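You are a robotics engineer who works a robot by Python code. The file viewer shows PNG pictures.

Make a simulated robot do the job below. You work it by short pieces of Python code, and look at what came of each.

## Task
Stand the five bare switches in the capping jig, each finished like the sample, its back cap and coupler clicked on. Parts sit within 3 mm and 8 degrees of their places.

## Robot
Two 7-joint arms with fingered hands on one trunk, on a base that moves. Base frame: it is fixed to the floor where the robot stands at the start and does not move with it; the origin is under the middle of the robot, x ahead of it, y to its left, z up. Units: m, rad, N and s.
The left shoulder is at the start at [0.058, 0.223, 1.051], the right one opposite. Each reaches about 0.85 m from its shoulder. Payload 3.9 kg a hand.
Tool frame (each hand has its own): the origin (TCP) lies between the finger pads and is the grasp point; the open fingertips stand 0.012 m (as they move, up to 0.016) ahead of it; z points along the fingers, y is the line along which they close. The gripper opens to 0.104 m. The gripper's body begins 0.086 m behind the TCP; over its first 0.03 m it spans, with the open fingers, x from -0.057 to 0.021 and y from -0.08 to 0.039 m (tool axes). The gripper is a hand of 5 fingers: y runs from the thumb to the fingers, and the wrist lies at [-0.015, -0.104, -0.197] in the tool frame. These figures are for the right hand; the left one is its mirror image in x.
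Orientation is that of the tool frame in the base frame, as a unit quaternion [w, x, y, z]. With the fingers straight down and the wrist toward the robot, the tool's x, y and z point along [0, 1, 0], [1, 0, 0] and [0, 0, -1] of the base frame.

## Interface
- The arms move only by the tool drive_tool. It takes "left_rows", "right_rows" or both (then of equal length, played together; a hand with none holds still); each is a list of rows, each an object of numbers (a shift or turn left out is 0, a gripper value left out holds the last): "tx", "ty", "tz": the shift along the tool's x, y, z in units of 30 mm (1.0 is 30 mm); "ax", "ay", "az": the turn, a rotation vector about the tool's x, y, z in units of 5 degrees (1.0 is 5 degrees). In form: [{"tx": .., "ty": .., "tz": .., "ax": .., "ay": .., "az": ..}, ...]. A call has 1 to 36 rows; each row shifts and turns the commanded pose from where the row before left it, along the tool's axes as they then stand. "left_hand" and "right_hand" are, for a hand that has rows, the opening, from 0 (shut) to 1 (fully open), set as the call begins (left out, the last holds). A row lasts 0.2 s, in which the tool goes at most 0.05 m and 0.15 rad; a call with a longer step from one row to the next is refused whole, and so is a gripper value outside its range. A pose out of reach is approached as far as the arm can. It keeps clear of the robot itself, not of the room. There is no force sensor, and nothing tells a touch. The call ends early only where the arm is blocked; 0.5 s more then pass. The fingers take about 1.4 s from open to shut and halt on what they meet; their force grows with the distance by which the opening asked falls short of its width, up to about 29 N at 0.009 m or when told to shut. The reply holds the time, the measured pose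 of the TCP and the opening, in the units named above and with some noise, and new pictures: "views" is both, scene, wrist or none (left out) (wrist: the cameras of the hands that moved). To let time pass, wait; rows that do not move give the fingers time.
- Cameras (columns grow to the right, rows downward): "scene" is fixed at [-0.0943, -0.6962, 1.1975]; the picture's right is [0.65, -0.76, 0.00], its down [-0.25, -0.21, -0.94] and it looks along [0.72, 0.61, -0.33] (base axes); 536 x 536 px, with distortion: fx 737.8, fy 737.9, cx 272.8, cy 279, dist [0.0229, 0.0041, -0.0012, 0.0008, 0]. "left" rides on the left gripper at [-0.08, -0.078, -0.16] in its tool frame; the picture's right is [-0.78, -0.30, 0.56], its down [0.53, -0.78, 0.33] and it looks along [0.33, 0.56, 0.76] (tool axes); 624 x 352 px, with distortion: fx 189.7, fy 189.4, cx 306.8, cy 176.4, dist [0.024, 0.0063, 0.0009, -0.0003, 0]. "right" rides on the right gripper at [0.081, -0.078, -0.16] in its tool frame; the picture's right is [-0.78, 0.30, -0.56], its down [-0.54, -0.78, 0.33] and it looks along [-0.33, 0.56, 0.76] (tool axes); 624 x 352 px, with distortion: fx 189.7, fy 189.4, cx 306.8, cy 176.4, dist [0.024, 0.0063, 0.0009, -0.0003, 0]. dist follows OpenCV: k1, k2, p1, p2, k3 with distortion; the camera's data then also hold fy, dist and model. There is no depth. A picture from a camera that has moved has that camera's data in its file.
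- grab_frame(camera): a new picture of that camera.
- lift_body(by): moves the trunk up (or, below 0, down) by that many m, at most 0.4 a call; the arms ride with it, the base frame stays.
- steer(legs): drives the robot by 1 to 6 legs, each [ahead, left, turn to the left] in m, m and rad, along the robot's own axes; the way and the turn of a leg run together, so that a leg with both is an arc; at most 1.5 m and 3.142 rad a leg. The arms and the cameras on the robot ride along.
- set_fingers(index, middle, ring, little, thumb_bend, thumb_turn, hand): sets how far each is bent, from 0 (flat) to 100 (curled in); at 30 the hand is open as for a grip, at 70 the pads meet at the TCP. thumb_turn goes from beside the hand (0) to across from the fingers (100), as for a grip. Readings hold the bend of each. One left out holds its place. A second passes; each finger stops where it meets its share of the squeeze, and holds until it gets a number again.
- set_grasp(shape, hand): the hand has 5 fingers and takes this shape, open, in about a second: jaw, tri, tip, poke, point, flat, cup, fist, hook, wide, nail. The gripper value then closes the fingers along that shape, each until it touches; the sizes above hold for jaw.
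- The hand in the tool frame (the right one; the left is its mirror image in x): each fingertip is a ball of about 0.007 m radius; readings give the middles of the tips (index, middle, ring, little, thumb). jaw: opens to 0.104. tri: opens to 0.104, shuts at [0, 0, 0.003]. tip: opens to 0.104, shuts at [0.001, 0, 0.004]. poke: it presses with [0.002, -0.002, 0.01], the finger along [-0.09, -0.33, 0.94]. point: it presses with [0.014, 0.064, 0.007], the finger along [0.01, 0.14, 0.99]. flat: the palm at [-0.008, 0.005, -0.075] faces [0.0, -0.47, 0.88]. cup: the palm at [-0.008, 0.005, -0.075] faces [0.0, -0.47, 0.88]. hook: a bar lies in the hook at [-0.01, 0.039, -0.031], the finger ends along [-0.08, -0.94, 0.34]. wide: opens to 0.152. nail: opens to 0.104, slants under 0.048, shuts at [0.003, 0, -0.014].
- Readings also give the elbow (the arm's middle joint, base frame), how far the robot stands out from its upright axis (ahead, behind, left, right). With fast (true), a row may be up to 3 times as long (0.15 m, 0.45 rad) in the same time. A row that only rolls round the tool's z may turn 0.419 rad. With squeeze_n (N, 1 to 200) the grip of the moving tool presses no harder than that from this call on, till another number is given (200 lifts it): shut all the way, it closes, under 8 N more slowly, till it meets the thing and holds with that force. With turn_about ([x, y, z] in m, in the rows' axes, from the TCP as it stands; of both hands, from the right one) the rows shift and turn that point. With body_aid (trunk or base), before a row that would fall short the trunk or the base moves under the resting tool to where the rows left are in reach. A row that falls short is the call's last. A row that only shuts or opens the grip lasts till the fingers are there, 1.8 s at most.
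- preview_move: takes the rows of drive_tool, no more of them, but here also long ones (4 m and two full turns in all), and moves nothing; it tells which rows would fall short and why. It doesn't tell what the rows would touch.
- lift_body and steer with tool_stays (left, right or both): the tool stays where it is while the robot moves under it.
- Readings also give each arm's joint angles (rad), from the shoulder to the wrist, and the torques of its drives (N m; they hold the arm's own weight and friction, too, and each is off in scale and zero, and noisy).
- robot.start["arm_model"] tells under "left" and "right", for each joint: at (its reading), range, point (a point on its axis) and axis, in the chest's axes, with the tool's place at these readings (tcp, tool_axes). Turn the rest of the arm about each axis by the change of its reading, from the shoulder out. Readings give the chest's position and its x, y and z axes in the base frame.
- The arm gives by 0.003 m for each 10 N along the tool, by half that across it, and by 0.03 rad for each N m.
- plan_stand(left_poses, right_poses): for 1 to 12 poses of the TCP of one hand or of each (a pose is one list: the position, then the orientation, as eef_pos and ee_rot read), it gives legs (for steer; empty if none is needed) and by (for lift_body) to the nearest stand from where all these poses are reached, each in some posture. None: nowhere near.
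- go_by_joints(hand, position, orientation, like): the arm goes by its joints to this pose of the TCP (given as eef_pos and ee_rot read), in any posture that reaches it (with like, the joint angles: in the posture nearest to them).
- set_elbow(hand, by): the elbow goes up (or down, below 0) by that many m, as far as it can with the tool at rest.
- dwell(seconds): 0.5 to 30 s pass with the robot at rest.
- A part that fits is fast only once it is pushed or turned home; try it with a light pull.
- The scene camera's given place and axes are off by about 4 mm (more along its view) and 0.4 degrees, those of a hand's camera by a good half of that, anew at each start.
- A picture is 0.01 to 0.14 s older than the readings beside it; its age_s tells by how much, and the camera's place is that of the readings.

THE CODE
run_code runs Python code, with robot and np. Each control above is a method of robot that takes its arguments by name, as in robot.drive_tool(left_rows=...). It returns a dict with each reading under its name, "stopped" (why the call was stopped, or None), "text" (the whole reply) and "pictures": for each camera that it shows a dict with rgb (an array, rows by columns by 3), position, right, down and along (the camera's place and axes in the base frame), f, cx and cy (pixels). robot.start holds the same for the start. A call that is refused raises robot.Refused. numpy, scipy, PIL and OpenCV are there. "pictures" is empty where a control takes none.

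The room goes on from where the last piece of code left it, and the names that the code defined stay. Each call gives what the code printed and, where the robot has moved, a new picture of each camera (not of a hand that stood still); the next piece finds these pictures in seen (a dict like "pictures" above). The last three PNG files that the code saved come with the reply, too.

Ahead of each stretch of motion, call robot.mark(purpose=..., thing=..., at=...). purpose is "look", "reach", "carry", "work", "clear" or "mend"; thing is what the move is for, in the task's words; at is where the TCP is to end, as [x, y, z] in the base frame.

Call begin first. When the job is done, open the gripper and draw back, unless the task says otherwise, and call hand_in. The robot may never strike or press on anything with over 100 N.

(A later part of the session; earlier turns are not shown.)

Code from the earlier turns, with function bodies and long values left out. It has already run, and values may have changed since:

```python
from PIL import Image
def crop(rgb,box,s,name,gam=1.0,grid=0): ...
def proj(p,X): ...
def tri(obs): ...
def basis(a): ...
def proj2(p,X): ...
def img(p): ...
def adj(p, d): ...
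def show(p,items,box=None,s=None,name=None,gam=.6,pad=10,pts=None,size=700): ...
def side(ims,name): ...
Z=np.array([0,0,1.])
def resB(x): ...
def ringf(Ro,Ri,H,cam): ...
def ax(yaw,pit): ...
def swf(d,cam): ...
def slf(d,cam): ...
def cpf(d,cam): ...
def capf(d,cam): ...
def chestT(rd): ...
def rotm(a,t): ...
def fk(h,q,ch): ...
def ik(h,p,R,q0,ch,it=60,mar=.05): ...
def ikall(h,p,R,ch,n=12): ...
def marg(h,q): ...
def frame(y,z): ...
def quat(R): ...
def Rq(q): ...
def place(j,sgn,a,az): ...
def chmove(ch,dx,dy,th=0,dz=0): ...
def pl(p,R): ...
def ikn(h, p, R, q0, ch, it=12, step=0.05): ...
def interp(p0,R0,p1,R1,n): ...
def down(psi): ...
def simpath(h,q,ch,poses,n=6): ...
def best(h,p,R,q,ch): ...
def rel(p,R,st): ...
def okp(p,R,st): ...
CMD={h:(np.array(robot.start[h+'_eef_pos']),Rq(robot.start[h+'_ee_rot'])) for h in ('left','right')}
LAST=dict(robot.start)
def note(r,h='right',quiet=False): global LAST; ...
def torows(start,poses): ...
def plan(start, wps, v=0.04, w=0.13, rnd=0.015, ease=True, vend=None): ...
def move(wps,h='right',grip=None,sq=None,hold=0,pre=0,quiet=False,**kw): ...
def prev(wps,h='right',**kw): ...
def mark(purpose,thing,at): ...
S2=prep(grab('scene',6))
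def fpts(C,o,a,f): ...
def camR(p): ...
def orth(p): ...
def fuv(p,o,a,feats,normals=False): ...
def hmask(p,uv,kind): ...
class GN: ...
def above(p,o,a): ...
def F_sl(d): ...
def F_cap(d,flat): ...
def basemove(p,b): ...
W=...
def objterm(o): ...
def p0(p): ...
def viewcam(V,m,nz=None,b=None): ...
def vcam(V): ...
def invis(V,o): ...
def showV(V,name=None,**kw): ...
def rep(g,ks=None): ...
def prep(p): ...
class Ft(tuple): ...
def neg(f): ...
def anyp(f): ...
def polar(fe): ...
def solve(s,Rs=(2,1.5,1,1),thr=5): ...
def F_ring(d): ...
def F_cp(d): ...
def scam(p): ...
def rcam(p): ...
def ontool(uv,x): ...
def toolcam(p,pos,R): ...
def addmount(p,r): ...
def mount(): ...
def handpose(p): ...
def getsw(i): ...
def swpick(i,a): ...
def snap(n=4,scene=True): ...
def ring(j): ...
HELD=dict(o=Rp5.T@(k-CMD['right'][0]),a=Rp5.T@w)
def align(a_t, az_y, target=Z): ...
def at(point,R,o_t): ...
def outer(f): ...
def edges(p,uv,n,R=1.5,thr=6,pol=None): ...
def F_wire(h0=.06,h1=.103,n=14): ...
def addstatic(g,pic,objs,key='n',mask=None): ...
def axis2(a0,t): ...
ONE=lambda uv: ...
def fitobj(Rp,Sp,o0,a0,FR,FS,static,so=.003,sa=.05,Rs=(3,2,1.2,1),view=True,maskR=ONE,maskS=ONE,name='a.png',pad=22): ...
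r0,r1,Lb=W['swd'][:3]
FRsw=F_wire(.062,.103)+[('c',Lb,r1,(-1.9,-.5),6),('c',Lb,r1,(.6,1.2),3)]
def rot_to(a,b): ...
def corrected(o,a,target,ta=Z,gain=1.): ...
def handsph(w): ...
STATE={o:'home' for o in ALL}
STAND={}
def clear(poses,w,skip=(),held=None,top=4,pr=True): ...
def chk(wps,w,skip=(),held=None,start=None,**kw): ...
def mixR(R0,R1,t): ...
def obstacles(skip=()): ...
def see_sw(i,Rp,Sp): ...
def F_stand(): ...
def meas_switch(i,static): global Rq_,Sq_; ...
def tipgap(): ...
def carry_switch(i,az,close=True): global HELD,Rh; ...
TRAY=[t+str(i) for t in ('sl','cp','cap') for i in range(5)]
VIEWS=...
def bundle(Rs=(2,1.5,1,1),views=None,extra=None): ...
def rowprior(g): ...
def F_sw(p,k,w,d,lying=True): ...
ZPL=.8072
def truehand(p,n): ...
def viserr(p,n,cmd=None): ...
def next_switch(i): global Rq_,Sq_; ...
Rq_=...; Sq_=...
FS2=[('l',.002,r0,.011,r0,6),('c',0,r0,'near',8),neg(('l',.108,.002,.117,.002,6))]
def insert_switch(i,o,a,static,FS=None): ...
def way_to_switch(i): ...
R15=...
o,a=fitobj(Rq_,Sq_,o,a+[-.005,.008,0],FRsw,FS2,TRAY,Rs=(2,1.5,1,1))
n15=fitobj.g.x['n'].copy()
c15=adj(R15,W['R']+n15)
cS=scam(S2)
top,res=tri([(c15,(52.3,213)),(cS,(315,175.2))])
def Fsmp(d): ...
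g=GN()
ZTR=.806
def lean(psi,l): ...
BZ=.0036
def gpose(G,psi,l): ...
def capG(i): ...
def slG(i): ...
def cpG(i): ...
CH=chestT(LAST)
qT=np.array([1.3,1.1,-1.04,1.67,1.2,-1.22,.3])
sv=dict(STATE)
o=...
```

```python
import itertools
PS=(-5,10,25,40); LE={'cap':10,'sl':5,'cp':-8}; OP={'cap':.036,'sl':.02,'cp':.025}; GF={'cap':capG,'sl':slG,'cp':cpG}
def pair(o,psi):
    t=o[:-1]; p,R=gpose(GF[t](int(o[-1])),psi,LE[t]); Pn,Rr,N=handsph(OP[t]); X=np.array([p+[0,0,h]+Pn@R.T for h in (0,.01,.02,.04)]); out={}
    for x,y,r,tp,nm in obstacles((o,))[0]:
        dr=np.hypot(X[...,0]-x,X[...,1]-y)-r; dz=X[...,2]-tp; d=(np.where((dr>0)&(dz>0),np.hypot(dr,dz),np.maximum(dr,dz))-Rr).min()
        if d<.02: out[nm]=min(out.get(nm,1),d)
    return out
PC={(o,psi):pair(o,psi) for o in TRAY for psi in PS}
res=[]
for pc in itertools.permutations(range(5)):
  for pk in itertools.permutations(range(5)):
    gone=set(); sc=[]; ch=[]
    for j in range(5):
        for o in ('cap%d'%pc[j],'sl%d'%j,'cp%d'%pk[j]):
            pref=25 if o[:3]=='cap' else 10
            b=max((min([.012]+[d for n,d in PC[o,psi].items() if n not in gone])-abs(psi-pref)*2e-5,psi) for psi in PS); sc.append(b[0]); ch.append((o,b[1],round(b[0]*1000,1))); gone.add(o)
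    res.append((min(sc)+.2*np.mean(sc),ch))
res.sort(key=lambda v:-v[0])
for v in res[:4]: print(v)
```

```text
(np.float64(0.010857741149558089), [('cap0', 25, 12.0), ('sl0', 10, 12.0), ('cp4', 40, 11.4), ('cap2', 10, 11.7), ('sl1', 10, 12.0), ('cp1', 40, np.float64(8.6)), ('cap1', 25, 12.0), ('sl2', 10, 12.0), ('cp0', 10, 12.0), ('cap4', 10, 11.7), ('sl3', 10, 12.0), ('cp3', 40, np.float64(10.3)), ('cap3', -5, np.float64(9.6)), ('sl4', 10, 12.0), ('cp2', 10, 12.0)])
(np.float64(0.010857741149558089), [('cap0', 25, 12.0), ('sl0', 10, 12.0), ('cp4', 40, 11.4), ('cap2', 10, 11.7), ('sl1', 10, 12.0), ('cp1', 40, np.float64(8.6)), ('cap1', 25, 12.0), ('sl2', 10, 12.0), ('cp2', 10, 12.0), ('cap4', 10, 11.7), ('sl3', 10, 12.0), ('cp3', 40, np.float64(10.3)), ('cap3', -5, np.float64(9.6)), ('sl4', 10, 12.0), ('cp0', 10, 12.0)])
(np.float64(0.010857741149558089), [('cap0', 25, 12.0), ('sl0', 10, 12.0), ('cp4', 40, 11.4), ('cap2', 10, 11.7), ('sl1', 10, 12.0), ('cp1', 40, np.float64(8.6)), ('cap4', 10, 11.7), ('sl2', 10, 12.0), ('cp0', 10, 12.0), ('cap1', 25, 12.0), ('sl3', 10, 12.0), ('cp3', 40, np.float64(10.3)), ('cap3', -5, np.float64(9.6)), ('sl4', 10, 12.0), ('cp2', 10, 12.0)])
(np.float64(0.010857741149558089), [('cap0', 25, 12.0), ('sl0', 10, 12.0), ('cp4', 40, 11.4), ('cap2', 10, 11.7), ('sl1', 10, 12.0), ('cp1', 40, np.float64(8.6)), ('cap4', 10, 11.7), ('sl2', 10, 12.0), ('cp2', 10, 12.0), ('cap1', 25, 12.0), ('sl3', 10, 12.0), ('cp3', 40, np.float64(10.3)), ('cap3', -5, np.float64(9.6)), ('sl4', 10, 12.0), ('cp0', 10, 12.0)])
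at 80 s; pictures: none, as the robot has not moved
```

```python
p,R=CMD['right']; back=p-R[:,2]*.03+[0,0,.035]
pg,Rg=gpose(capG(0),25,10); pre=pg+[0,0,.13]
m_,qq=best('right',pre,Rg,qT,CH); print(m_,qq,fk('right',qq,CH)[2][3])
for ret,Rr_ in [(np.array([.60,-.08,.96]),R),(np.array([.58,-.10,.97]),R@rotm(np.array([0,1.,0]),np.radians(-20))),(np.array([.58,-.10,.97]),rotm(Z,.5)@R@rotm(np.array([0,1.,0]),np.radians(-15)))]:
    o=simpath('right',LAST['right_joint angles'],CH,[(back,R),(ret,Rr_)]); q0=o[-1][2]; print('ret',ret,o[-1])
    chk([(back,R),(ret,Rr_)],.034,rnd=.02)
    po=[fk('right',q0+(qq-q0)*t,CH)[:2] for t in np.linspace(0,1,21)]; clear(po,.036)
    print(np.array([p_ for p_,_ in po[::2]]).round(2).T)
```

```text
0.42362809526566236 [ 1.3686  1.8123 -0.9779  2.0896  2.0755 -1.1369 -0.2217] [ 0.0685 -0.3272  1.0873]
ret [ 0.6  -0.08  0.96] (np.float64(0.16984138603018284), np.float64(1.8405033935320342e-06), array([ 2.4139,  0.6118, -2.2741,  2.3434, -2.1585,  1.7362,  0.4109]))
clear mm: st0-thT 3.2 @0, st1-ixD 9.7 @0, ring0-ixT 19.2 @0, table-lP 21.0 @0 of 31
clear mm: table-ixT 32.2 @3, st1-ixT 76.9 @0, st2-ixT 77.9 @16, st3-ixT 79.2 @17 of 21
[[ 0.6   0.54  0.49  0.47  0.51  0.58  0.63  0.65  0.61  0.53  0.44]
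 [-0.08 -0.03  0.05  0.12  0.14  0.08 -0.02 -0.12 -0.19 -0.22 -0.2 ]
 [ 0.96  0.87  0.86  0.92  1.01  1.07  1.09  1.05  0.99  0.95  0.95]]
ret [ 0.58 -0.1   0.97] (np.float64(0.2740308011348711), np.float64(5.455937601963746e-06), array([ 2.5035,  0.74  , -2.1813,  2.2392, -1.8392,  1.6975, -0.044 ]))
clear mm: st0-thT 3.2 @0, st1-ixD 9.6 @0, ring0-ixT 19.2 @0, table-lP 21.0 @0 of 37
clear mm: table-ixT 84.0 @3, st3-ixT 84.9 @17, sl0-ixT 88.6 @19, sl1-thT 91.1 @18 of 21
[[ 0.58  0.53  0.5   0.5   0.54  0.6   0.64  0.65  0.6   0.53  0.44]
 [-0.1  -0.02  0.07  0.12  0.11  0.04 -0.06 -0.15 -0.21 -0.22 -0.2 ]
 [ 0.97  0.91  0.93  1.    1.08  1.13  1.12  1.07  1.01  0.96  0.95]]
ret [ 0.58 -0.1   0.97] (np.float64(0.10693596244442505), np.float64(0.00016923762771097308), array([ 2.1536,  1.1889, -1.7786,  2.4063, -2.2179,  1.5278, -0.6234]))
clear mm: st0-thT 3.2 @0, st1-ixD 9.7 @0, ring0-ixT 19.2 @0, table-lP 21.0 @0 of 40
clear mm: sl0-ixT 90.1 @19, st1-ixT 90.1 @0, st2-ixT 91.1 @0, sl1-thT 94.5 @18 of 21
[[ 0.58  0.54  0.51  0.51  0.54  0.59  0.62  0.62  0.58  0.52  0.44]
 [-0.1  -0.03  0.03  0.06  0.03 -0.04 -0.14 -0.21 -0.25 -0.24 -0.2 ]
 [ 0.97  0.94  0.97  1.03  1.11  1.15  1.14  1.08  1.01  0.96  0.95]]
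at 80 s; pictures: none, as the robot has not moved
```

```python
wps=[(back,R),(ret,Rr_)]; t=prev(wps,rnd=.02)
if 'every row' in t:
    mark('clear','fifth switch, standing in the jig',ret)
    move([],grip=.036/.104,hold=1)
    move(wps,rnd=.02)
    R16,S16=snap(6)
    q0=np.array(LAST['right_joint angles'])
    po=[fk('right',q0+(qq-q0)*t,CH)[:2] for t in np.linspace(0,1,21)]; clear(po,.036)
    crop(S16['rgb'],(260,210,450,380),7,'a.png',.6,10)
```

```text
8 rows: every row is in reach
right fingertips at the last pose, as now bent (base frame): [[0.589, -0.111, 0.967], [0.538, -0.117, 1.009], [0.522, -0.122, 1.004], [0.51, -0.125, 1.0], [0.575, -0.082, 0.969]]
t 82.1 stop None p [ 0.6877 -0.0449  0.8463] err mm [-1.1 -0.1 -0.5] deg [-0.02  0.08 -0.12] w 0.0353 q [ 2.08  0.35 -2.33  1.95 -2.31  1.62  0.5 ]
t 84.1 stop None p [ 0.5786 -0.0993  0.9704] err mm [-1.4  0.7  0.4] deg [-0.05 -0.25  0.43] w 0.0353 q [ 2.47  1.14 -2.13  2.42 -2.18  1.42 -0.54]
cam-based err mm [-1.7  0.7 -0. ] deg [-0.07 -0.23  0.32]
clear mm: sl0-ixT 88.9 @19, sl1-thT 91.9 @18, st1-ixT 92.3 @0, st3-ixT 93.9 @16 of 21
at 84 s; pictures: scene, right, a.png
```

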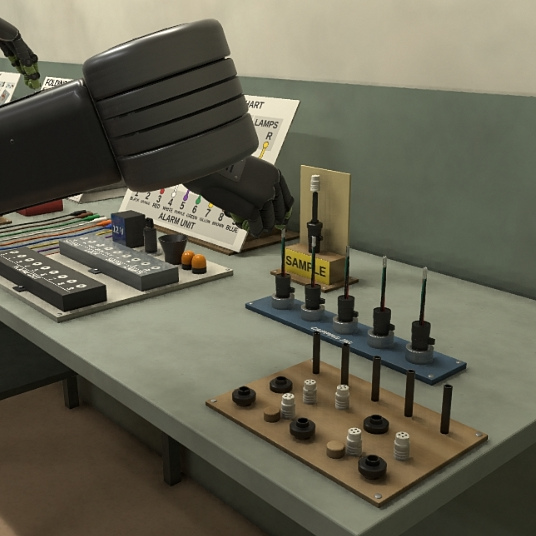

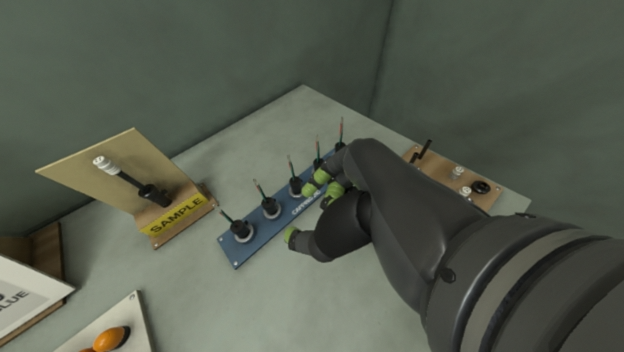

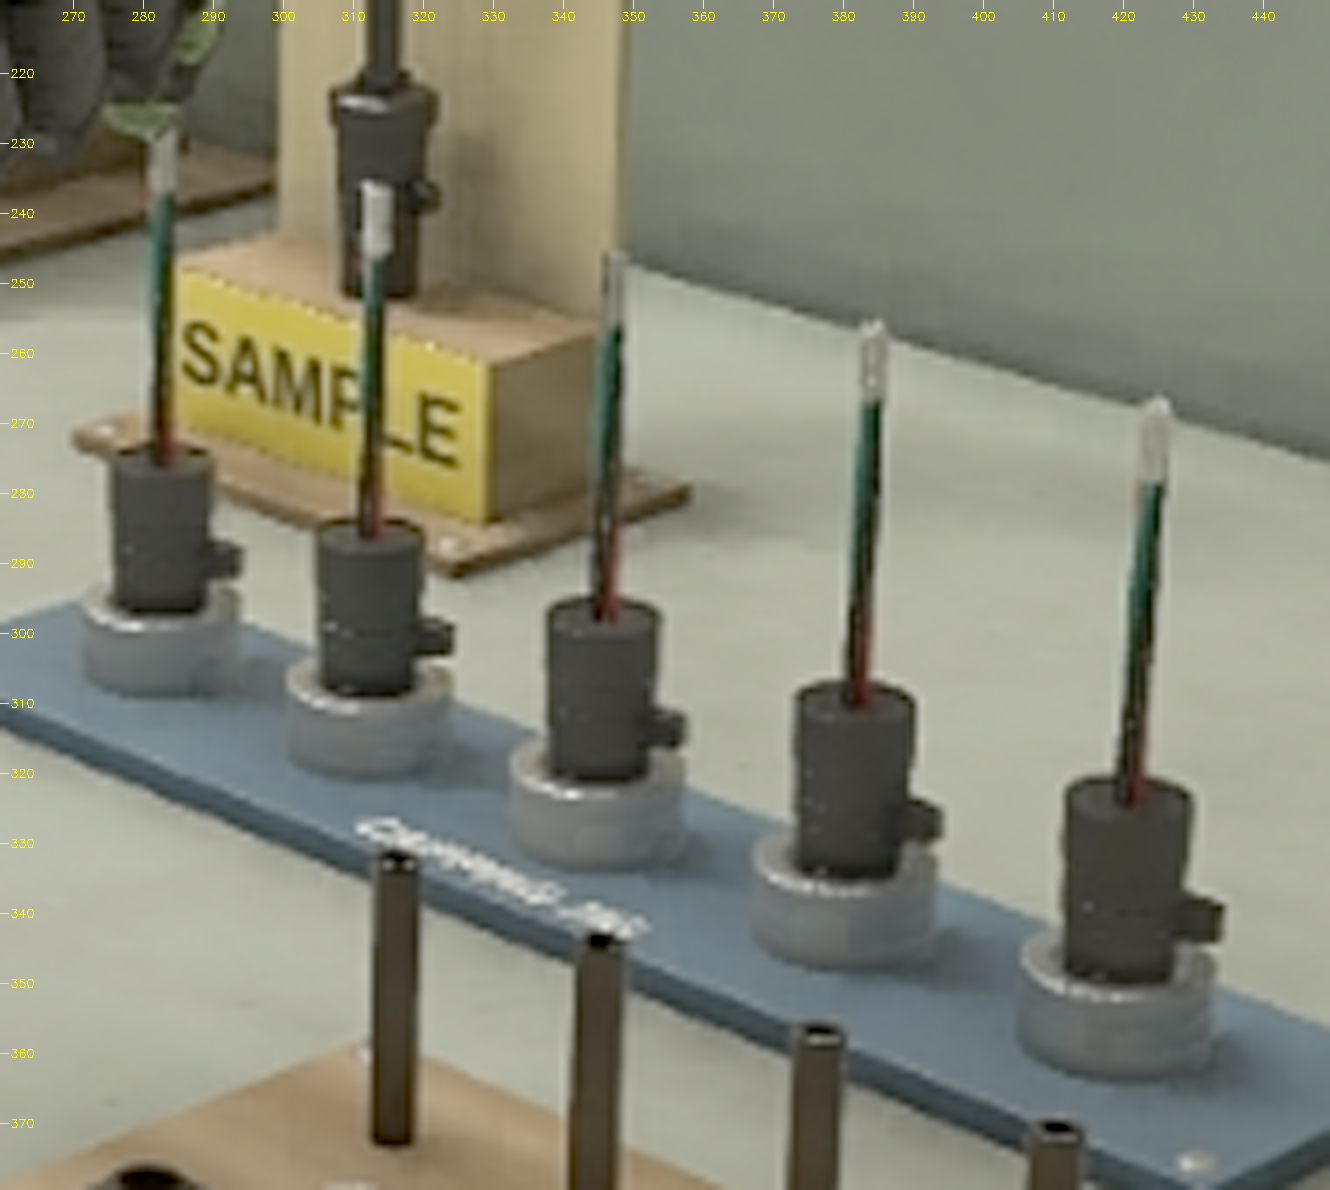

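```python
mark('reach','first back cap',pg)
r=robot.go_by_joints(hand='right',position=[float(v) for v in pre],orientation=quat(Rg),like=[float(v) for v in qq])
CMD['right']=(pre,Rg); note(r); print(r['right_elbow'],r['chest position'])
R17,S17=snap(6)
_objterm=objterm
def F_st(d):
    r0,r1,L,rw=d; return [('l',.036,r1,L-.002,r1,4),('c',L,r1,(2.0,2.7),3),('c',L,r1,(-2.7,-2.0),3),outer(('l',.064,.0023,.102,.0023,12))]
def objterm(o):
    if o[:2]=='st': return [o,'zst','swd'],lambda p,xy,z,d:(p,np.r_[xy,z],Z,F_st(d))
    return _objterm(o)
W['zst']=np.array([.8068]); ST=['st%d'%i for i in range(5)]
for i in range(5): W['st%d'%i]=W['ring%d'%i].copy()
VIEWS+=[dict(n='S16',p=S16,k='S',pre=0,obj=ST),dict(n='R15',p=R15,k='R',pre=0,obj=TRAY+ST[2:]),dict(n='R16',p=R16,k='R',pre=0,obj=ST+['cap4','cp4','cp3']),dict(n='R17',p=R17,k='R',pre=0,obj=TRAY+ST)]
for V in VIEWS:
    if V['n']=='R14': V['obj']=V['obj']+ST[3:]
    if V['n']=='R11': V['obj']=V['obj']+ST[4:]
g=bundle((2.5,1.5,1,1),extra=rowprior); rep(g,['S','R','zr','zs','zc','zcap','zst','swd','capd','cpd','sld']+ST+['ring%d'%i for i in range(5)]+TRAY+[k for k in g.x if k[0]=='n'])
showV(VIEWS[-1],'a.png',size=1400); showV(VIEWS[-4],'b.png',size=1100)
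```

```text
t 90.7 stop None p [ 0.4384 -0.198   0.9475] err mm [ 0.1  0.4 -0.2] deg [-0.12  0.02 -0.24] w 0.0353 q [ 1.36  1.81 -0.96  2.1   2.07 -1.14 -0.2 ]
[0.0666, -0.3307, 1.0864] [0.1488, 0.2097, 1.0589]
cam-based err mm [-1.3  0.7  1.4] deg [-0.19  0.02 -0.09]
S [-2.3  1.   2.8  6.5 -4.  -3.9] [0.9 0.8 1.3 0.8 0.9 0.7]
R [0.5 2.3 0.1 1.1 2.4 5.2] [0.4 0.4 0.4 0.6 0.8 0.7]
zr [823.1] [0.5]
zs [857.3] [0.4]
zc [829.7] [0.5]
zcap [822.8 817.9] [0.7 0.7]
zst [808.4] [0.5]
swd [ 9.3 11.  46.4  1.7] [0.1 0.1 0.2 0.1]
capd [13.   6.  12.2] [0.1 0.5 0.5]
cpd [ 6.1  7.5 23. ] [0.1 0.1 0.2]
sld [ 4.4 51.6] [0.1 0.2]
st0 [692.  -42.4] [0.5 0.5]
st1 [ 683.5 -103.6] [0.4 0.5]
st2 [ 675.  -166.3] [0.4 0.4]
st3 [ 667.3 -227.7] [0.3 0.4]
st4 [ 659.1 -288.7] [0.3 0.4]
ring0 [691.2 -42.8] [0.4 0.5]
ring1 [ 683.1 -104.3] [0.4 0.4]
ring2 [ 675.  -165.9] [0.4 0.4]
ring3 [ 667.  -227.3] [0.4 0.4]
ring4 [ 658.9 -288.7] [0.4 0.4]
sl0 [ 548.9 -212.9] [0.3 0.4]
sl1 [ 542.9 -258.5] [0.3 0.4]
sl2 [ 536.9 -304.2] [0.3 0.4]
sl3 [ 530.9 -349.8] [0.3 0.4]
sl4 [ 524.9 -395.5] [0.3 0.4]
cp0 [ 487.3 -251.2] [0.3 0.4]
cp1 [ 446.6 -253.7] [0.3 0.4]
cp2 [ 500.3 -285.7] [0.3 0.4]
cp3 [ 433.3 -347.3] [0.4 0.4]
cp4 [ 456.5 -386.2] [0.3 0.5]
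cap0 [ 437.7 -198.1] [0.3 0.4]
cap1 [ 491.  -206.7] [0.3 0.4]
cap2 [ 425.7 -289.5] [0.4 0.4]
cap3 [ 486.7 -337.9] [0.3 0.4]
cap4 [ 413.6 -380.9] [0.4 0.5]
nR0 [ 0.2 -0.3 -0.5 -0.  -1.   0.9] [0.6 0.6 0.5 0.9 0.9 0.8]
nL0 [-0.1 -0.1  0.6  0.2 -0.3 -0.7] [0.6 0.6 0.6 1.  1.  1. ]
nL1 [ 0.5  0.2 -0.6  0.2  1.1  0.2] [0.6 0.6 0.6 1.  1.1 1. ]
nR2 [ 0.4  0.4 -0.5 -1.   0.1 -0.6] [0.5 0.5 0.4 0.9 0.9 0.7]
nR3 [-0.3  0.1  0.3 -0.2  0.7 -0. ] [0.4 0.4 0.3 0.8 0.9 0.8]
nR4 [ 0.1 -0.1  0.4 -0.3  0.3  0.2] [0.4 0.3 0.4 0.8 0.9 0.8]
nR6 [ 0.6 -0.4  0.2  0.4  0.2 -0.5] [0.4 0.4 0.3 1.1 1.  0.7]
nR7 [-0.3  0.7  0.3 -0.4 -0.7  0.2] [0.3 0.4 0.3 1.1 0.9 0.7]
nR10 [-0.6  0.3 -0.2 -0.1 -0.3 -0.4] [0.4 0.4 0.3 1.  0.9 0.7]
nR8 [-0.   0.3 -0.4  0.9 -0.1 -0.8] [0.4 0.4 0.4 0.9 1.1 0.9]
nR11 [ 0.8  0.1 -0.4  0.3  0.7  0.6] [0.3 0.3 0.3 0.9 0.9 0.6]
nR14 [-0.6 -0.1  0.2 -0.2 -0.2  1.5] [0.3 0.4 0.3 0.9 0.8 0.6]
nR15 [-0.2 -0.4 -0.  -0.  -0.1 -0.8] [0.4 0.4 0.4 0.9 0.8 0.7]
nR16 [ 0.  -0.1 -0.1  0.2  0.5  0.2] [0.4 0.4 0.4 1.  0.9 0.7]
nR17 [ 0.1 -0.1  0.7  0.7  0.3  0.4] [0.5 0.5 0.4 1.  1.  0.7]
at 91 s; pictures: scene, right, a.png, b.png
```

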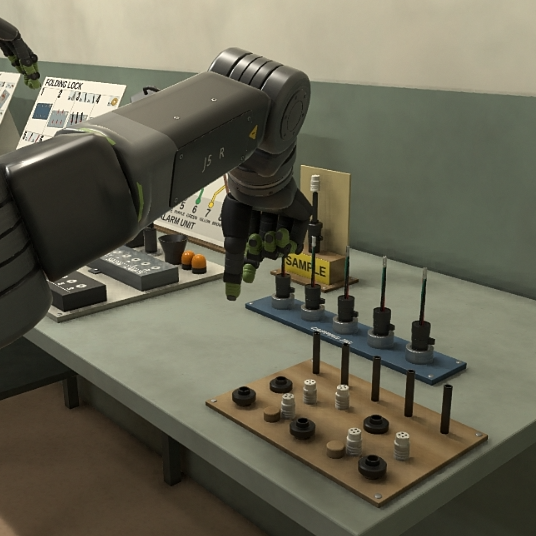

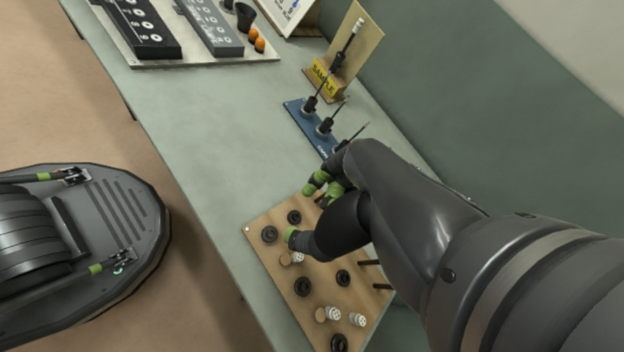

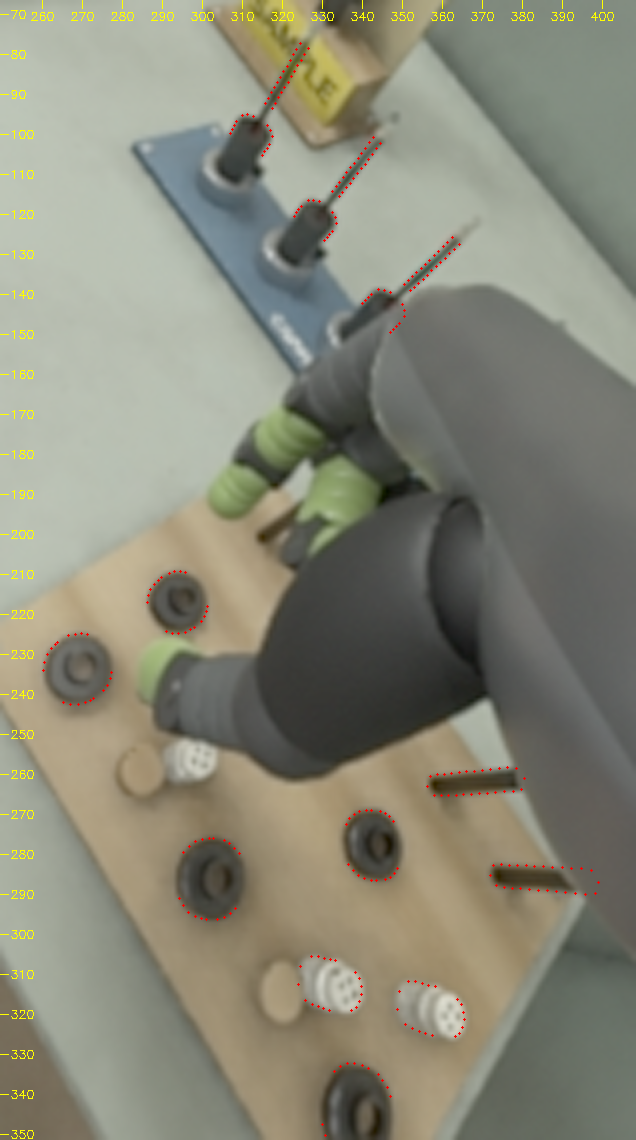

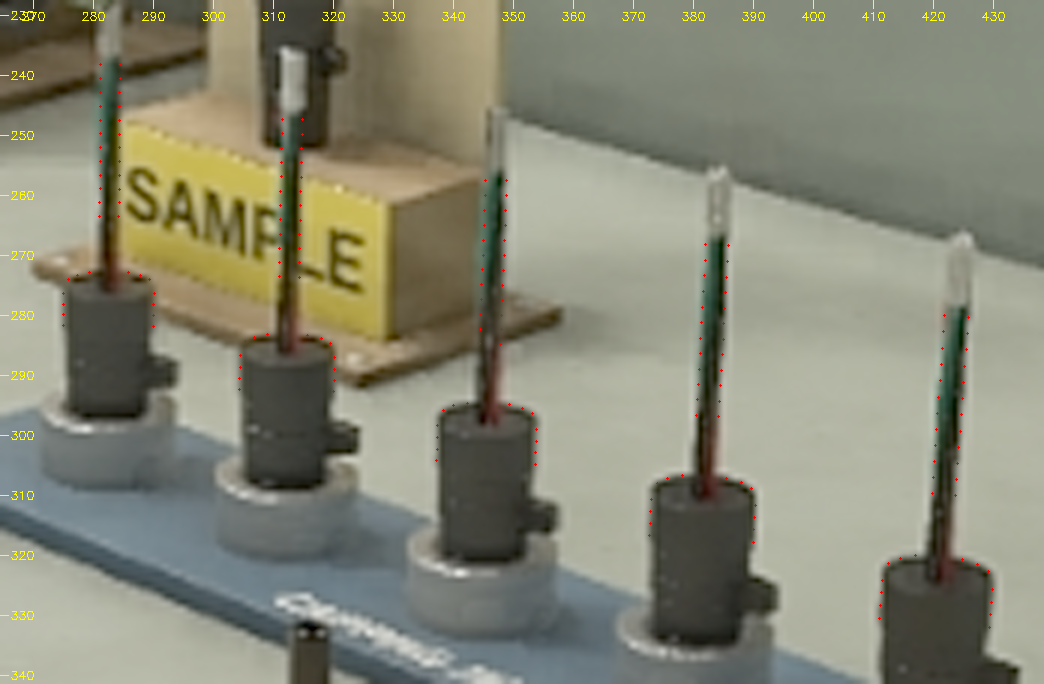

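```python
ZPL=.8082
def locate(Rp,objs):
    g=GN(); g.var('n',np.zeros(6),[.0007]*3+[.0013]*3); addstatic(g,Rp,objs); g.solve((2.5,1.5,1,1))
    locate.n=g.x['n']; print('loc',sum(t['n'] for t in g.T),'pts; n',(g.x['n']*1000).round(1),'sd',(g.sd['n'][:3]*1000).round(2),'hand err',*viserr(Rp,g.x['n'])); return truehand(Rp,g.x['n'])
def home(ex=()): return [o for o in TRAY if STATE[o]=='home' and o not in ex]
def bare(ex=()): return ['st%d'%j for j in range(5) if STAND[j]=='bare' and j not in ex]
pg,Rg=gpose(capG(0),25,10)
wps=[(pg+[0,0,.03],Rg),(pg,Rg)]; chk(wps,.036,skip=('cap0',)); t=prev(wps)
mark('reach','first back cap',pg)
move(wps,v=.035)
Rq_,Sq_=snap(4); hp,hR=locate(Rq_,home()+bare()); print('grip point in tool',hR.T@(capG(0)-hp)*1000,LAST['right_fingertips'])
o=np.r_[W['cap0'],W['zcap'][0]]; F=F_cap(W['capd'],0)
side([show(adj(Rq_,W['R']+locate.n),[(o,Z,F)],pad=30,size=700),show(scam(Sq_),[(o,Z,F)],pad=30,size=700)],'a.png')
```

```text
clear mm: table-ixT -1.5 @26, cap1-ixD 15.4 @26, cp0-lP 15.6 @26, cp1-rD 17.3 @26 of 27
5 rows: every row is in reach
right fingertips at the last pose, as now bent (base frame): [[0.46, -0.187, 0.814], [0.441, -0.215, 0.862], [0.446, -0.233, 0.868], [0.449, -0.244, 0.872], [0.414, -0.209, 0.815]]
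t 92.2 stop None p [ 0.4403 -0.199   0.8187] err mm [ 2.3 -0.3  1.1] deg [-0.12  0.02 -0.24] w 0.0356 q [ 1.19  1.81 -1.27  2.13  1.95 -0.74 -0.37]
cam-based err mm [ 1.6 -0.1  0.8] deg [-0.14  0.03 -0.19]
loc 198 pts; n [-0.9 -0.8  0.2  0.4 -0.6 -0.8] sd [0.25 0.28 0.23] hand err [1.6 1.2 0.6] [-0.14  0.04 -0.13]
grip point in tool [-0.4808 -1.9669  4.1126] [[-0.0002, 0.0239, 0.0038], [-0.0081, -0.0039, -0.0473], [-0.0246, -0.0074, -0.0563], [-0.0367, -0.009, -0.0621], [-0.0008, -0.0261, 0.0031]]
at 92 s; pictures: scene, right, a.png
```

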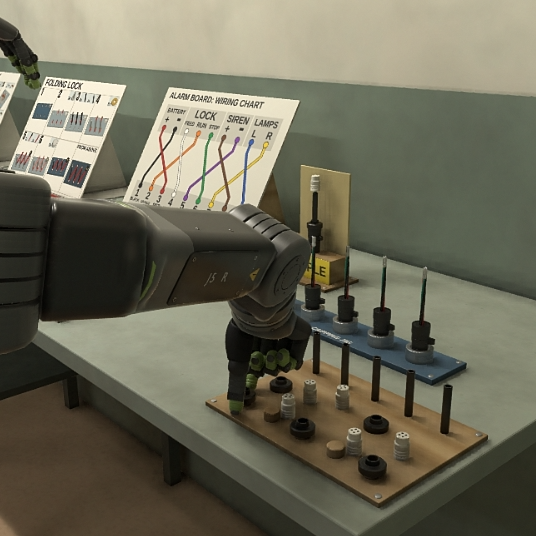

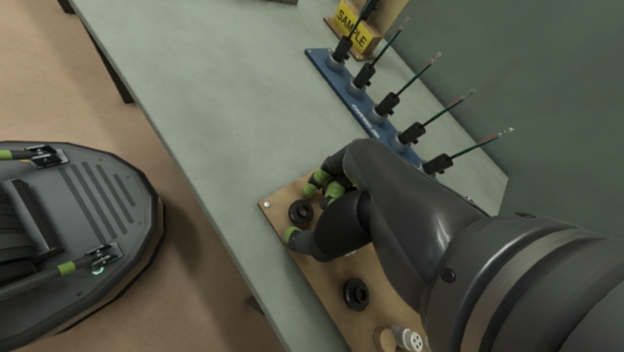

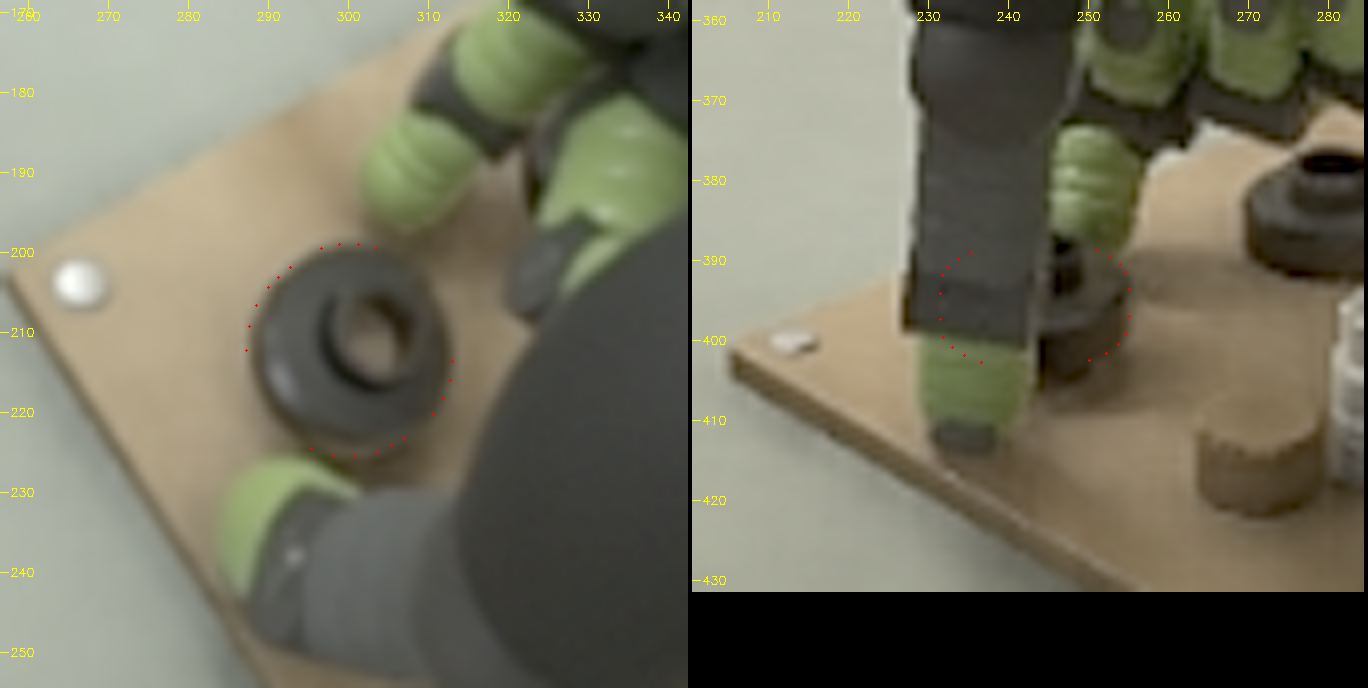

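```python
HTIP=.1205
def st(j): return np.r_[W['st%d'%j],W['zst'][0]]
def carry_to(point,psi,l,lift,thing,w,held=None,via_z=None,skip=(),at_=None,rnd=.025,v=.04):
    # HELD['o'] goes to point, HELD['a'] upright
    p,R=CMD['right']; Rh=align(HELD['a'],psi); ph=at(point,Rh,HELD['o'])
    up=p+[0,0,lift]; dv=ph-p; dv[2]=0; n=np.linalg.norm(dv); top=ph[2]+.022
    wps=[(up,R),(np.r_[(p+dv*(1-.05/n))[:2],top],Rh),(np.r_[ph[:2],top],Rh),(ph,Rh)]
    po=plan(CMD['right'],wps,rnd=rnd,v=.005,w=.02,ease=False); c=clear(po[2:],w,skip=skip,held=held); t=prev(wps,rnd=rnd)
    if c<.001 or 'every row' not in t: print('NOT MOVED'); return False
    mark('carry',thing,ph if at_ is None else at_); move(wps,rnd=rnd,v=v); return True
move([],grip=0,sq=8,hold=1); print(LAST['right_fingertips'],tipgap())
gap,mid_=tipgap(); p,R=CMD['right']
o_t=hR.T@(np.r_[W['cap0'],W['zcap'][0]]-hp); o_t[1]=mid_[1]; HELD=dict(o=o_t,a=hR.T@Z); print(HELD)
STATE['cap0']='gone'
if .033<gap<.041:
    ok=carry_to(st(0)+[0,0,HTIP+.0122+.005],25,10,.05,'first back cap onto the first switch',.026,held=[(o_t-HELD['a']*.004,.008)],skip=('table',))
    Rq_,Sq_=snap(5); hp,hR=locate(Rq_,home()+bare([0])); print(LAST['right_fingertips'],LAST['right_elbow'])
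    o=hp+hR@HELD['o']; a=hR@HELD['a']; Ft_=F_st(W['swd'])+[('c',HTIP,.002,'all',8)]
    side([show(adj(Rq_,W['R']+locate.n),[(o,a,F),(st(0),Z,Ft_)],pad=20,size=700),show(scam(Sq_),[(o,a,F),(st(0),Z,Ft_)],pad=25,size=900)],'a.png')
```

```text
t 93.0 stop None p [ 0.4381 -0.1997  0.8184] err mm [ 0.1 -1.   0.8] deg [-0.41  0.21 -0.21] w 0.0182 q [ 1.19  1.81 -1.26  2.13  1.95 -0.74 -0.37]
[[-0.0002, 0.0163, 0.0047], [-0.0081, -0.0039, -0.0473], [-0.0246, -0.0074, -0.0563], [-0.0367, -0.009, -0.0621], [0.0004, -0.0218, 0.0042]] (np.float64(0.038099999999999995), array([ 0.0001, -0.0028,  0.0044]))
{'o': array([ 0.001 , -0.0028, -0.0046]), 'a': array([ 0.1718, -0.0017, -0.9851])}
clear mm: st0-held 5.9 @74, cap1-ixT 23.4 @0, post-thT 26.3 @0, cp0-lP 29.7 @0 of 75
12 rows: every row is in reach
right fingertips at the last pose, as now bent (base frame): [[0.709, -0.034, 0.937], [0.698, -0.058, 0.986], [0.703, -0.076, 0.992], [0.706, -0.087, 0.996], [0.674, -0.05, 0.938]]
t 96.4 stop None p [ 0.6941 -0.0414  0.9403] err mm [-0.5  0.1 -1.2] deg [-0.11  0.18 -0.06] w 0.0195 q [ 1.56  0.8  -1.04  1.55  1.48 -1.31  0.2 ]
cam-based err mm [-0.5 -0.6 -1.1] deg [-0.11  0.03 -0.16]
loc 50 pts; n [-0.4 -1.   0.5  0.9 -0.4  0.2] sd [0.4  0.44 0.56] hand err [ 0.1  0.7 -1.2] [-0.05  0.02 -0.14]
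[[0.0004, 0.0159, 0.0042], [-0.0082, -0.0031, -0.0577], [-0.0243, -0.0051, -0.0649], [-0.0366, -0.0048, -0.0706], [0.0003, -0.02, 0.0031]] [0.372, -0.2632, 1.0211]
at 96 s; pictures: scene, right, a.png
```

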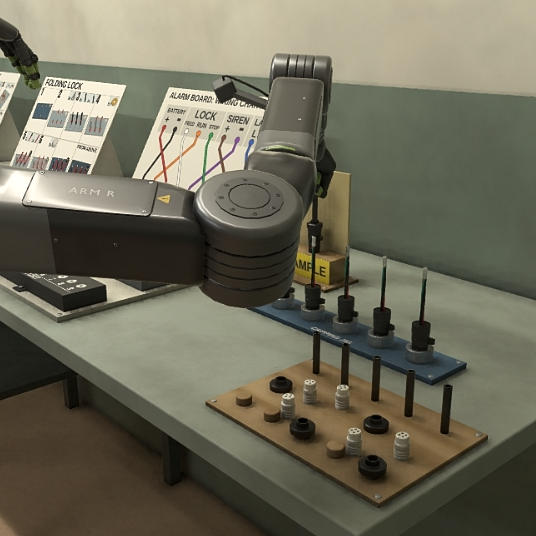

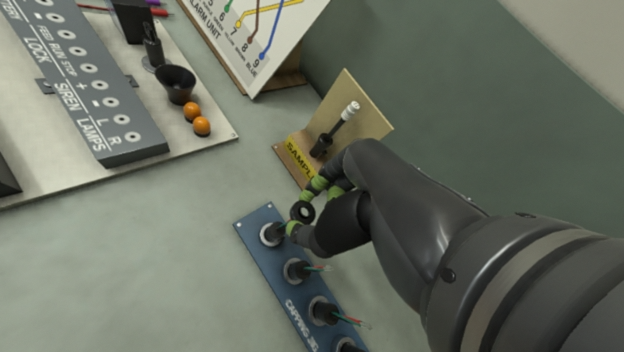

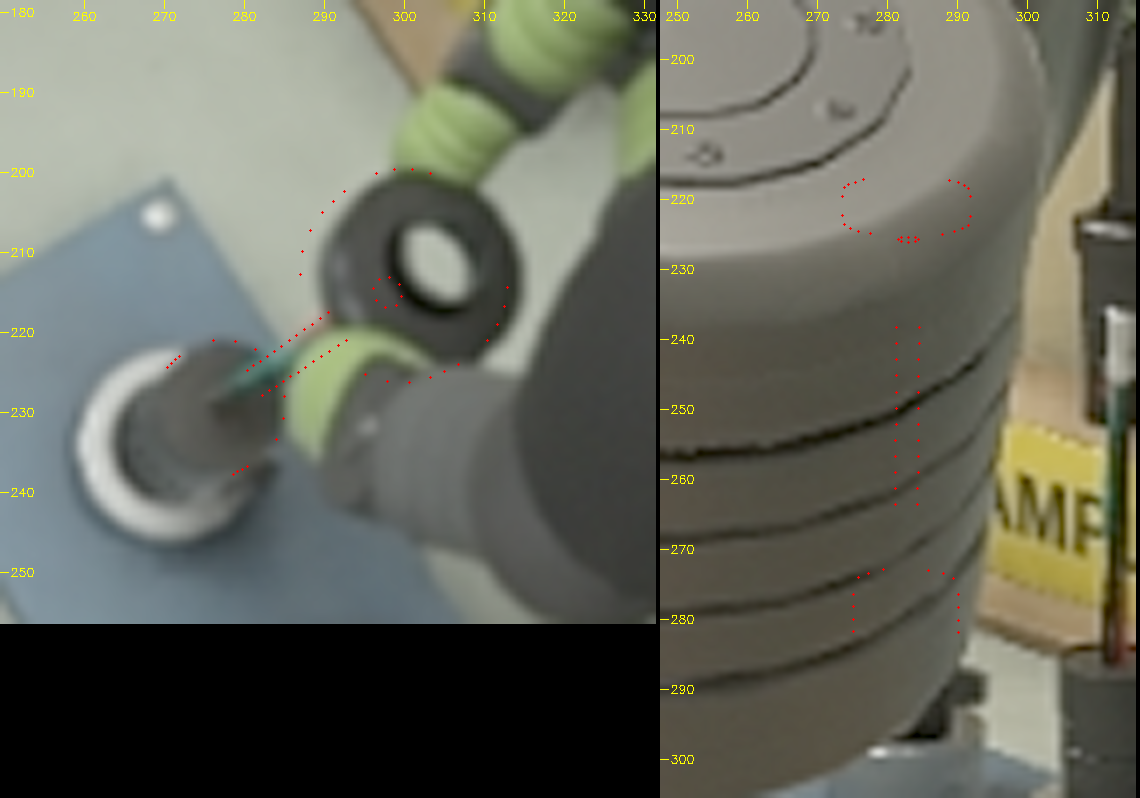

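```python
mark('look','first back cap over the leads',CMD['right'][0])
r=robot.set_elbow(hand='right',by=.2); note(r); print(r['right_elbow'])
Rq_,Sq_=snap(5); hp,hR=locate(Rq_,home()+bare([0])+['ring0','ring1'])
o=hp+hR@HELD['o']; a=hR@HELD['a']
side([show(adj(Rq_,W['R']+locate.n),[(o,a,F),(st(0),Z,Ft_)],pad=20,size=700),show(scam(Sq_),[(o,a,F),(st(0),Z,Ft_)],pad=25,size=1200)],'a.png')
```

```text
t 98.9 stop None p [ 0.6942 -0.0417  0.9403] err mm [-0.4 -0.2 -1.2] deg [-0.01  0.12 -0.07] w 0.0195 q [ 2.47  0.66 -2.47  1.55  2.44 -0.62 -0.13]
[0.3448, -0.2295, 1.2184]
cam-based err mm [-0.4 -0.9 -1.1] deg [-0.07  0.04 -0.19]
loc 88 pts; n [-0.5 -1.   0.6  0.8 -0.8 -0.2] sd [0.36 0.38 0.46] hand err [ 0.2  0.4 -1.4] [-0.03  0.04 -0.14]
at 99 s; pictures: scene, a.png
```

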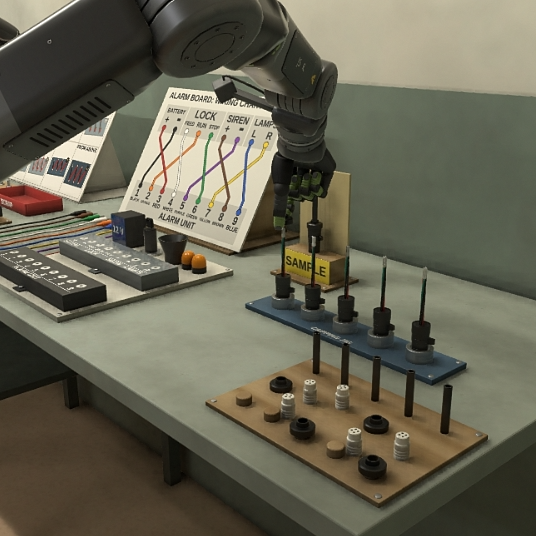

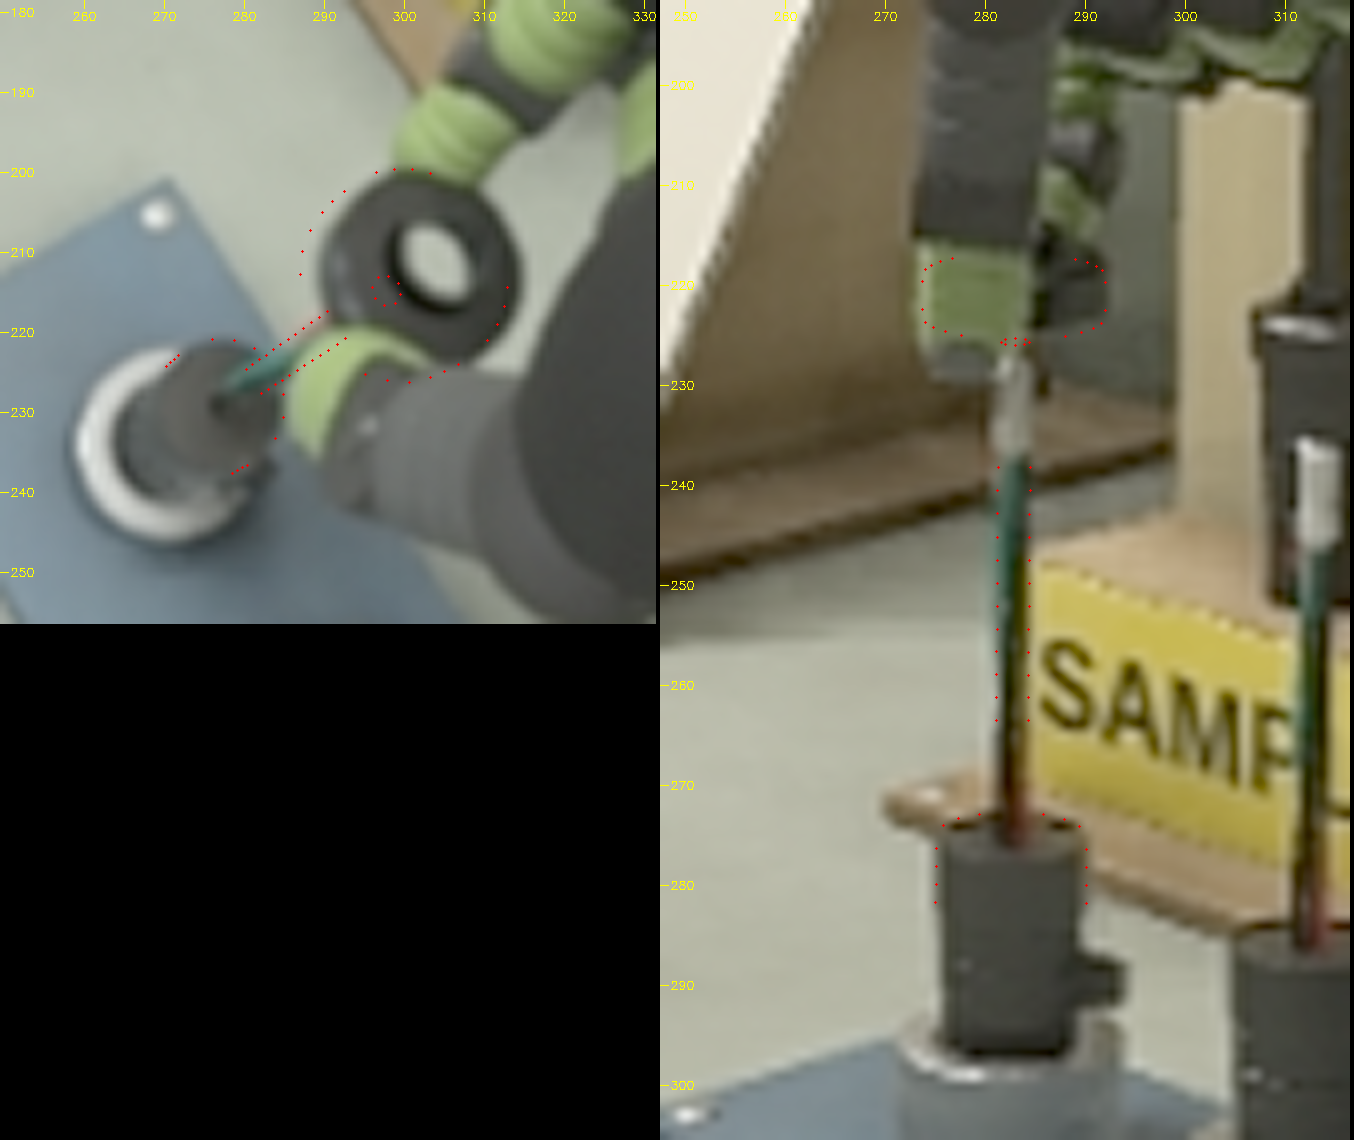

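```python
def F_hole(rh,hh): return [neg(('c',0,rh,(-1.0,1.0),7)),neg(('c',-hh,rh,(np.pi-1.,np.pi+1.),7))]
def F_rim(R_=.013,h1=.006,h2=.0122): return [('c',-h2,R_,(-1.4,1.4),14),('c',-h1,R_,(np.pi-1.4,np.pi+1.4),14)]
# cap shape from level caps on the tray
g=GN(); g.var('d',[.013,.006,.0122,.0047,.007],[.0005,.001,.001,.0005,.002]); g.var('b',[0],.3)
for V in VIEWS:
    if V['n'] in ('R17','R2','R0'):
        for i in (0,2,4):
            if invis(V,'cap%d'%i):
                c=vcam(V); o_=np.r_[W['cap%d'%i],W['zcap'][0]]; g.edge(['d'],lambda d,c=c,o_=o_:(c,o_,Z,F_rim(*d[:3])+F_hole(*d[3:])),'R','b')
g.solve((1.5,1,1),thr=3); rep(g); CD=g.x['d']
c=vcam(VIEWS[-1]); im0=show(c,[(np.r_[W['cap0'],W['zcap'][0]],Z,F_rim(*CD[:3])+F_hole(*CD[3:]))],size=600,pad=6)
def thumbmask(extra=1.5):
    # pixels of the hand camera that the thumb and index cover
    t=np.array(LAST['right_fingertips']); c=adj(toolcam(Rq_,*handpose(Rq_)),W['R'])
    sp=[(t[4],.0085),(t[4]+[0,-.005,-.010],.0095),(t[4]+[0,-.011,-.021],.011)]
    L=[(proj(c,X),190*r/np.linalg.norm(X-c['position'])+extra) for X,r in sp]
    def m(uv):
        w=np.ones(len(uv))
        for u,r in L: w*=np.linalg.norm(uv-u,axis=1)>r
        return w
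    return m
def indexmask(extra=0):
    t=np.array(LAST['right_fingertips']); c=adj(toolcam(Rq_,*handpose(Rq_)),W['R']); u=proj(c,t[0]); m=thumbmask()
    return lambda uv:m(uv)*(np.linalg.norm(uv-u,axis=1)>7+extra)
FRcap=F_rim(*CD[:3])+F_hole(*CD[3:])
FScap=[('l',-.0115,.013,-.007,.013,4,(1,)),('c',-.0122,.013,(.25,1.2),6),('c',-.006,.013,(1.8,2.3),3)]
o,a=fitobj(Rq_,Sq_,o+[0,-.001,.0015],a,FRcap,FScap,home()+bare([0])+['ring0','ring1'],sa=.1,maskR=thumbmask(),Rs=(2,1.5,1,1),pad=10)
Image.fromarray(im0).save('b.png')
print('cap - wire',(o-a*.009-st(0))*1000,'in hand',hR.T@(o-hp),hR.T@a)
```

```text
d [12.9  6.5 12.3  5.4  7.9] [0.2 0.4 0.4 0.3 0.6]
b [53.5] [114.1]
st1:23/0.35 st2:33/0.38 ring0:15/0.11 ring1:17/0.19 objR:34/0.15 objS:13/0.63
n [-0.5 -0.9  0.6  1.  -0.9 -0.3] o [ 0.6931 -0.0429  0.9461] sd [0.43 0.3  0.53] axis [-0.0273  0.0464  0.9986] sd deg [1.42 1.42] bias [0.071] [-0.0308]
cap - wire [  1.3625  -0.8753 128.7036] in hand [ 0.0001 -0.0023 -0.0061] [ 0.2242 -0.0078 -0.9745]
at 99 s; pictures: a.png, b.png
```

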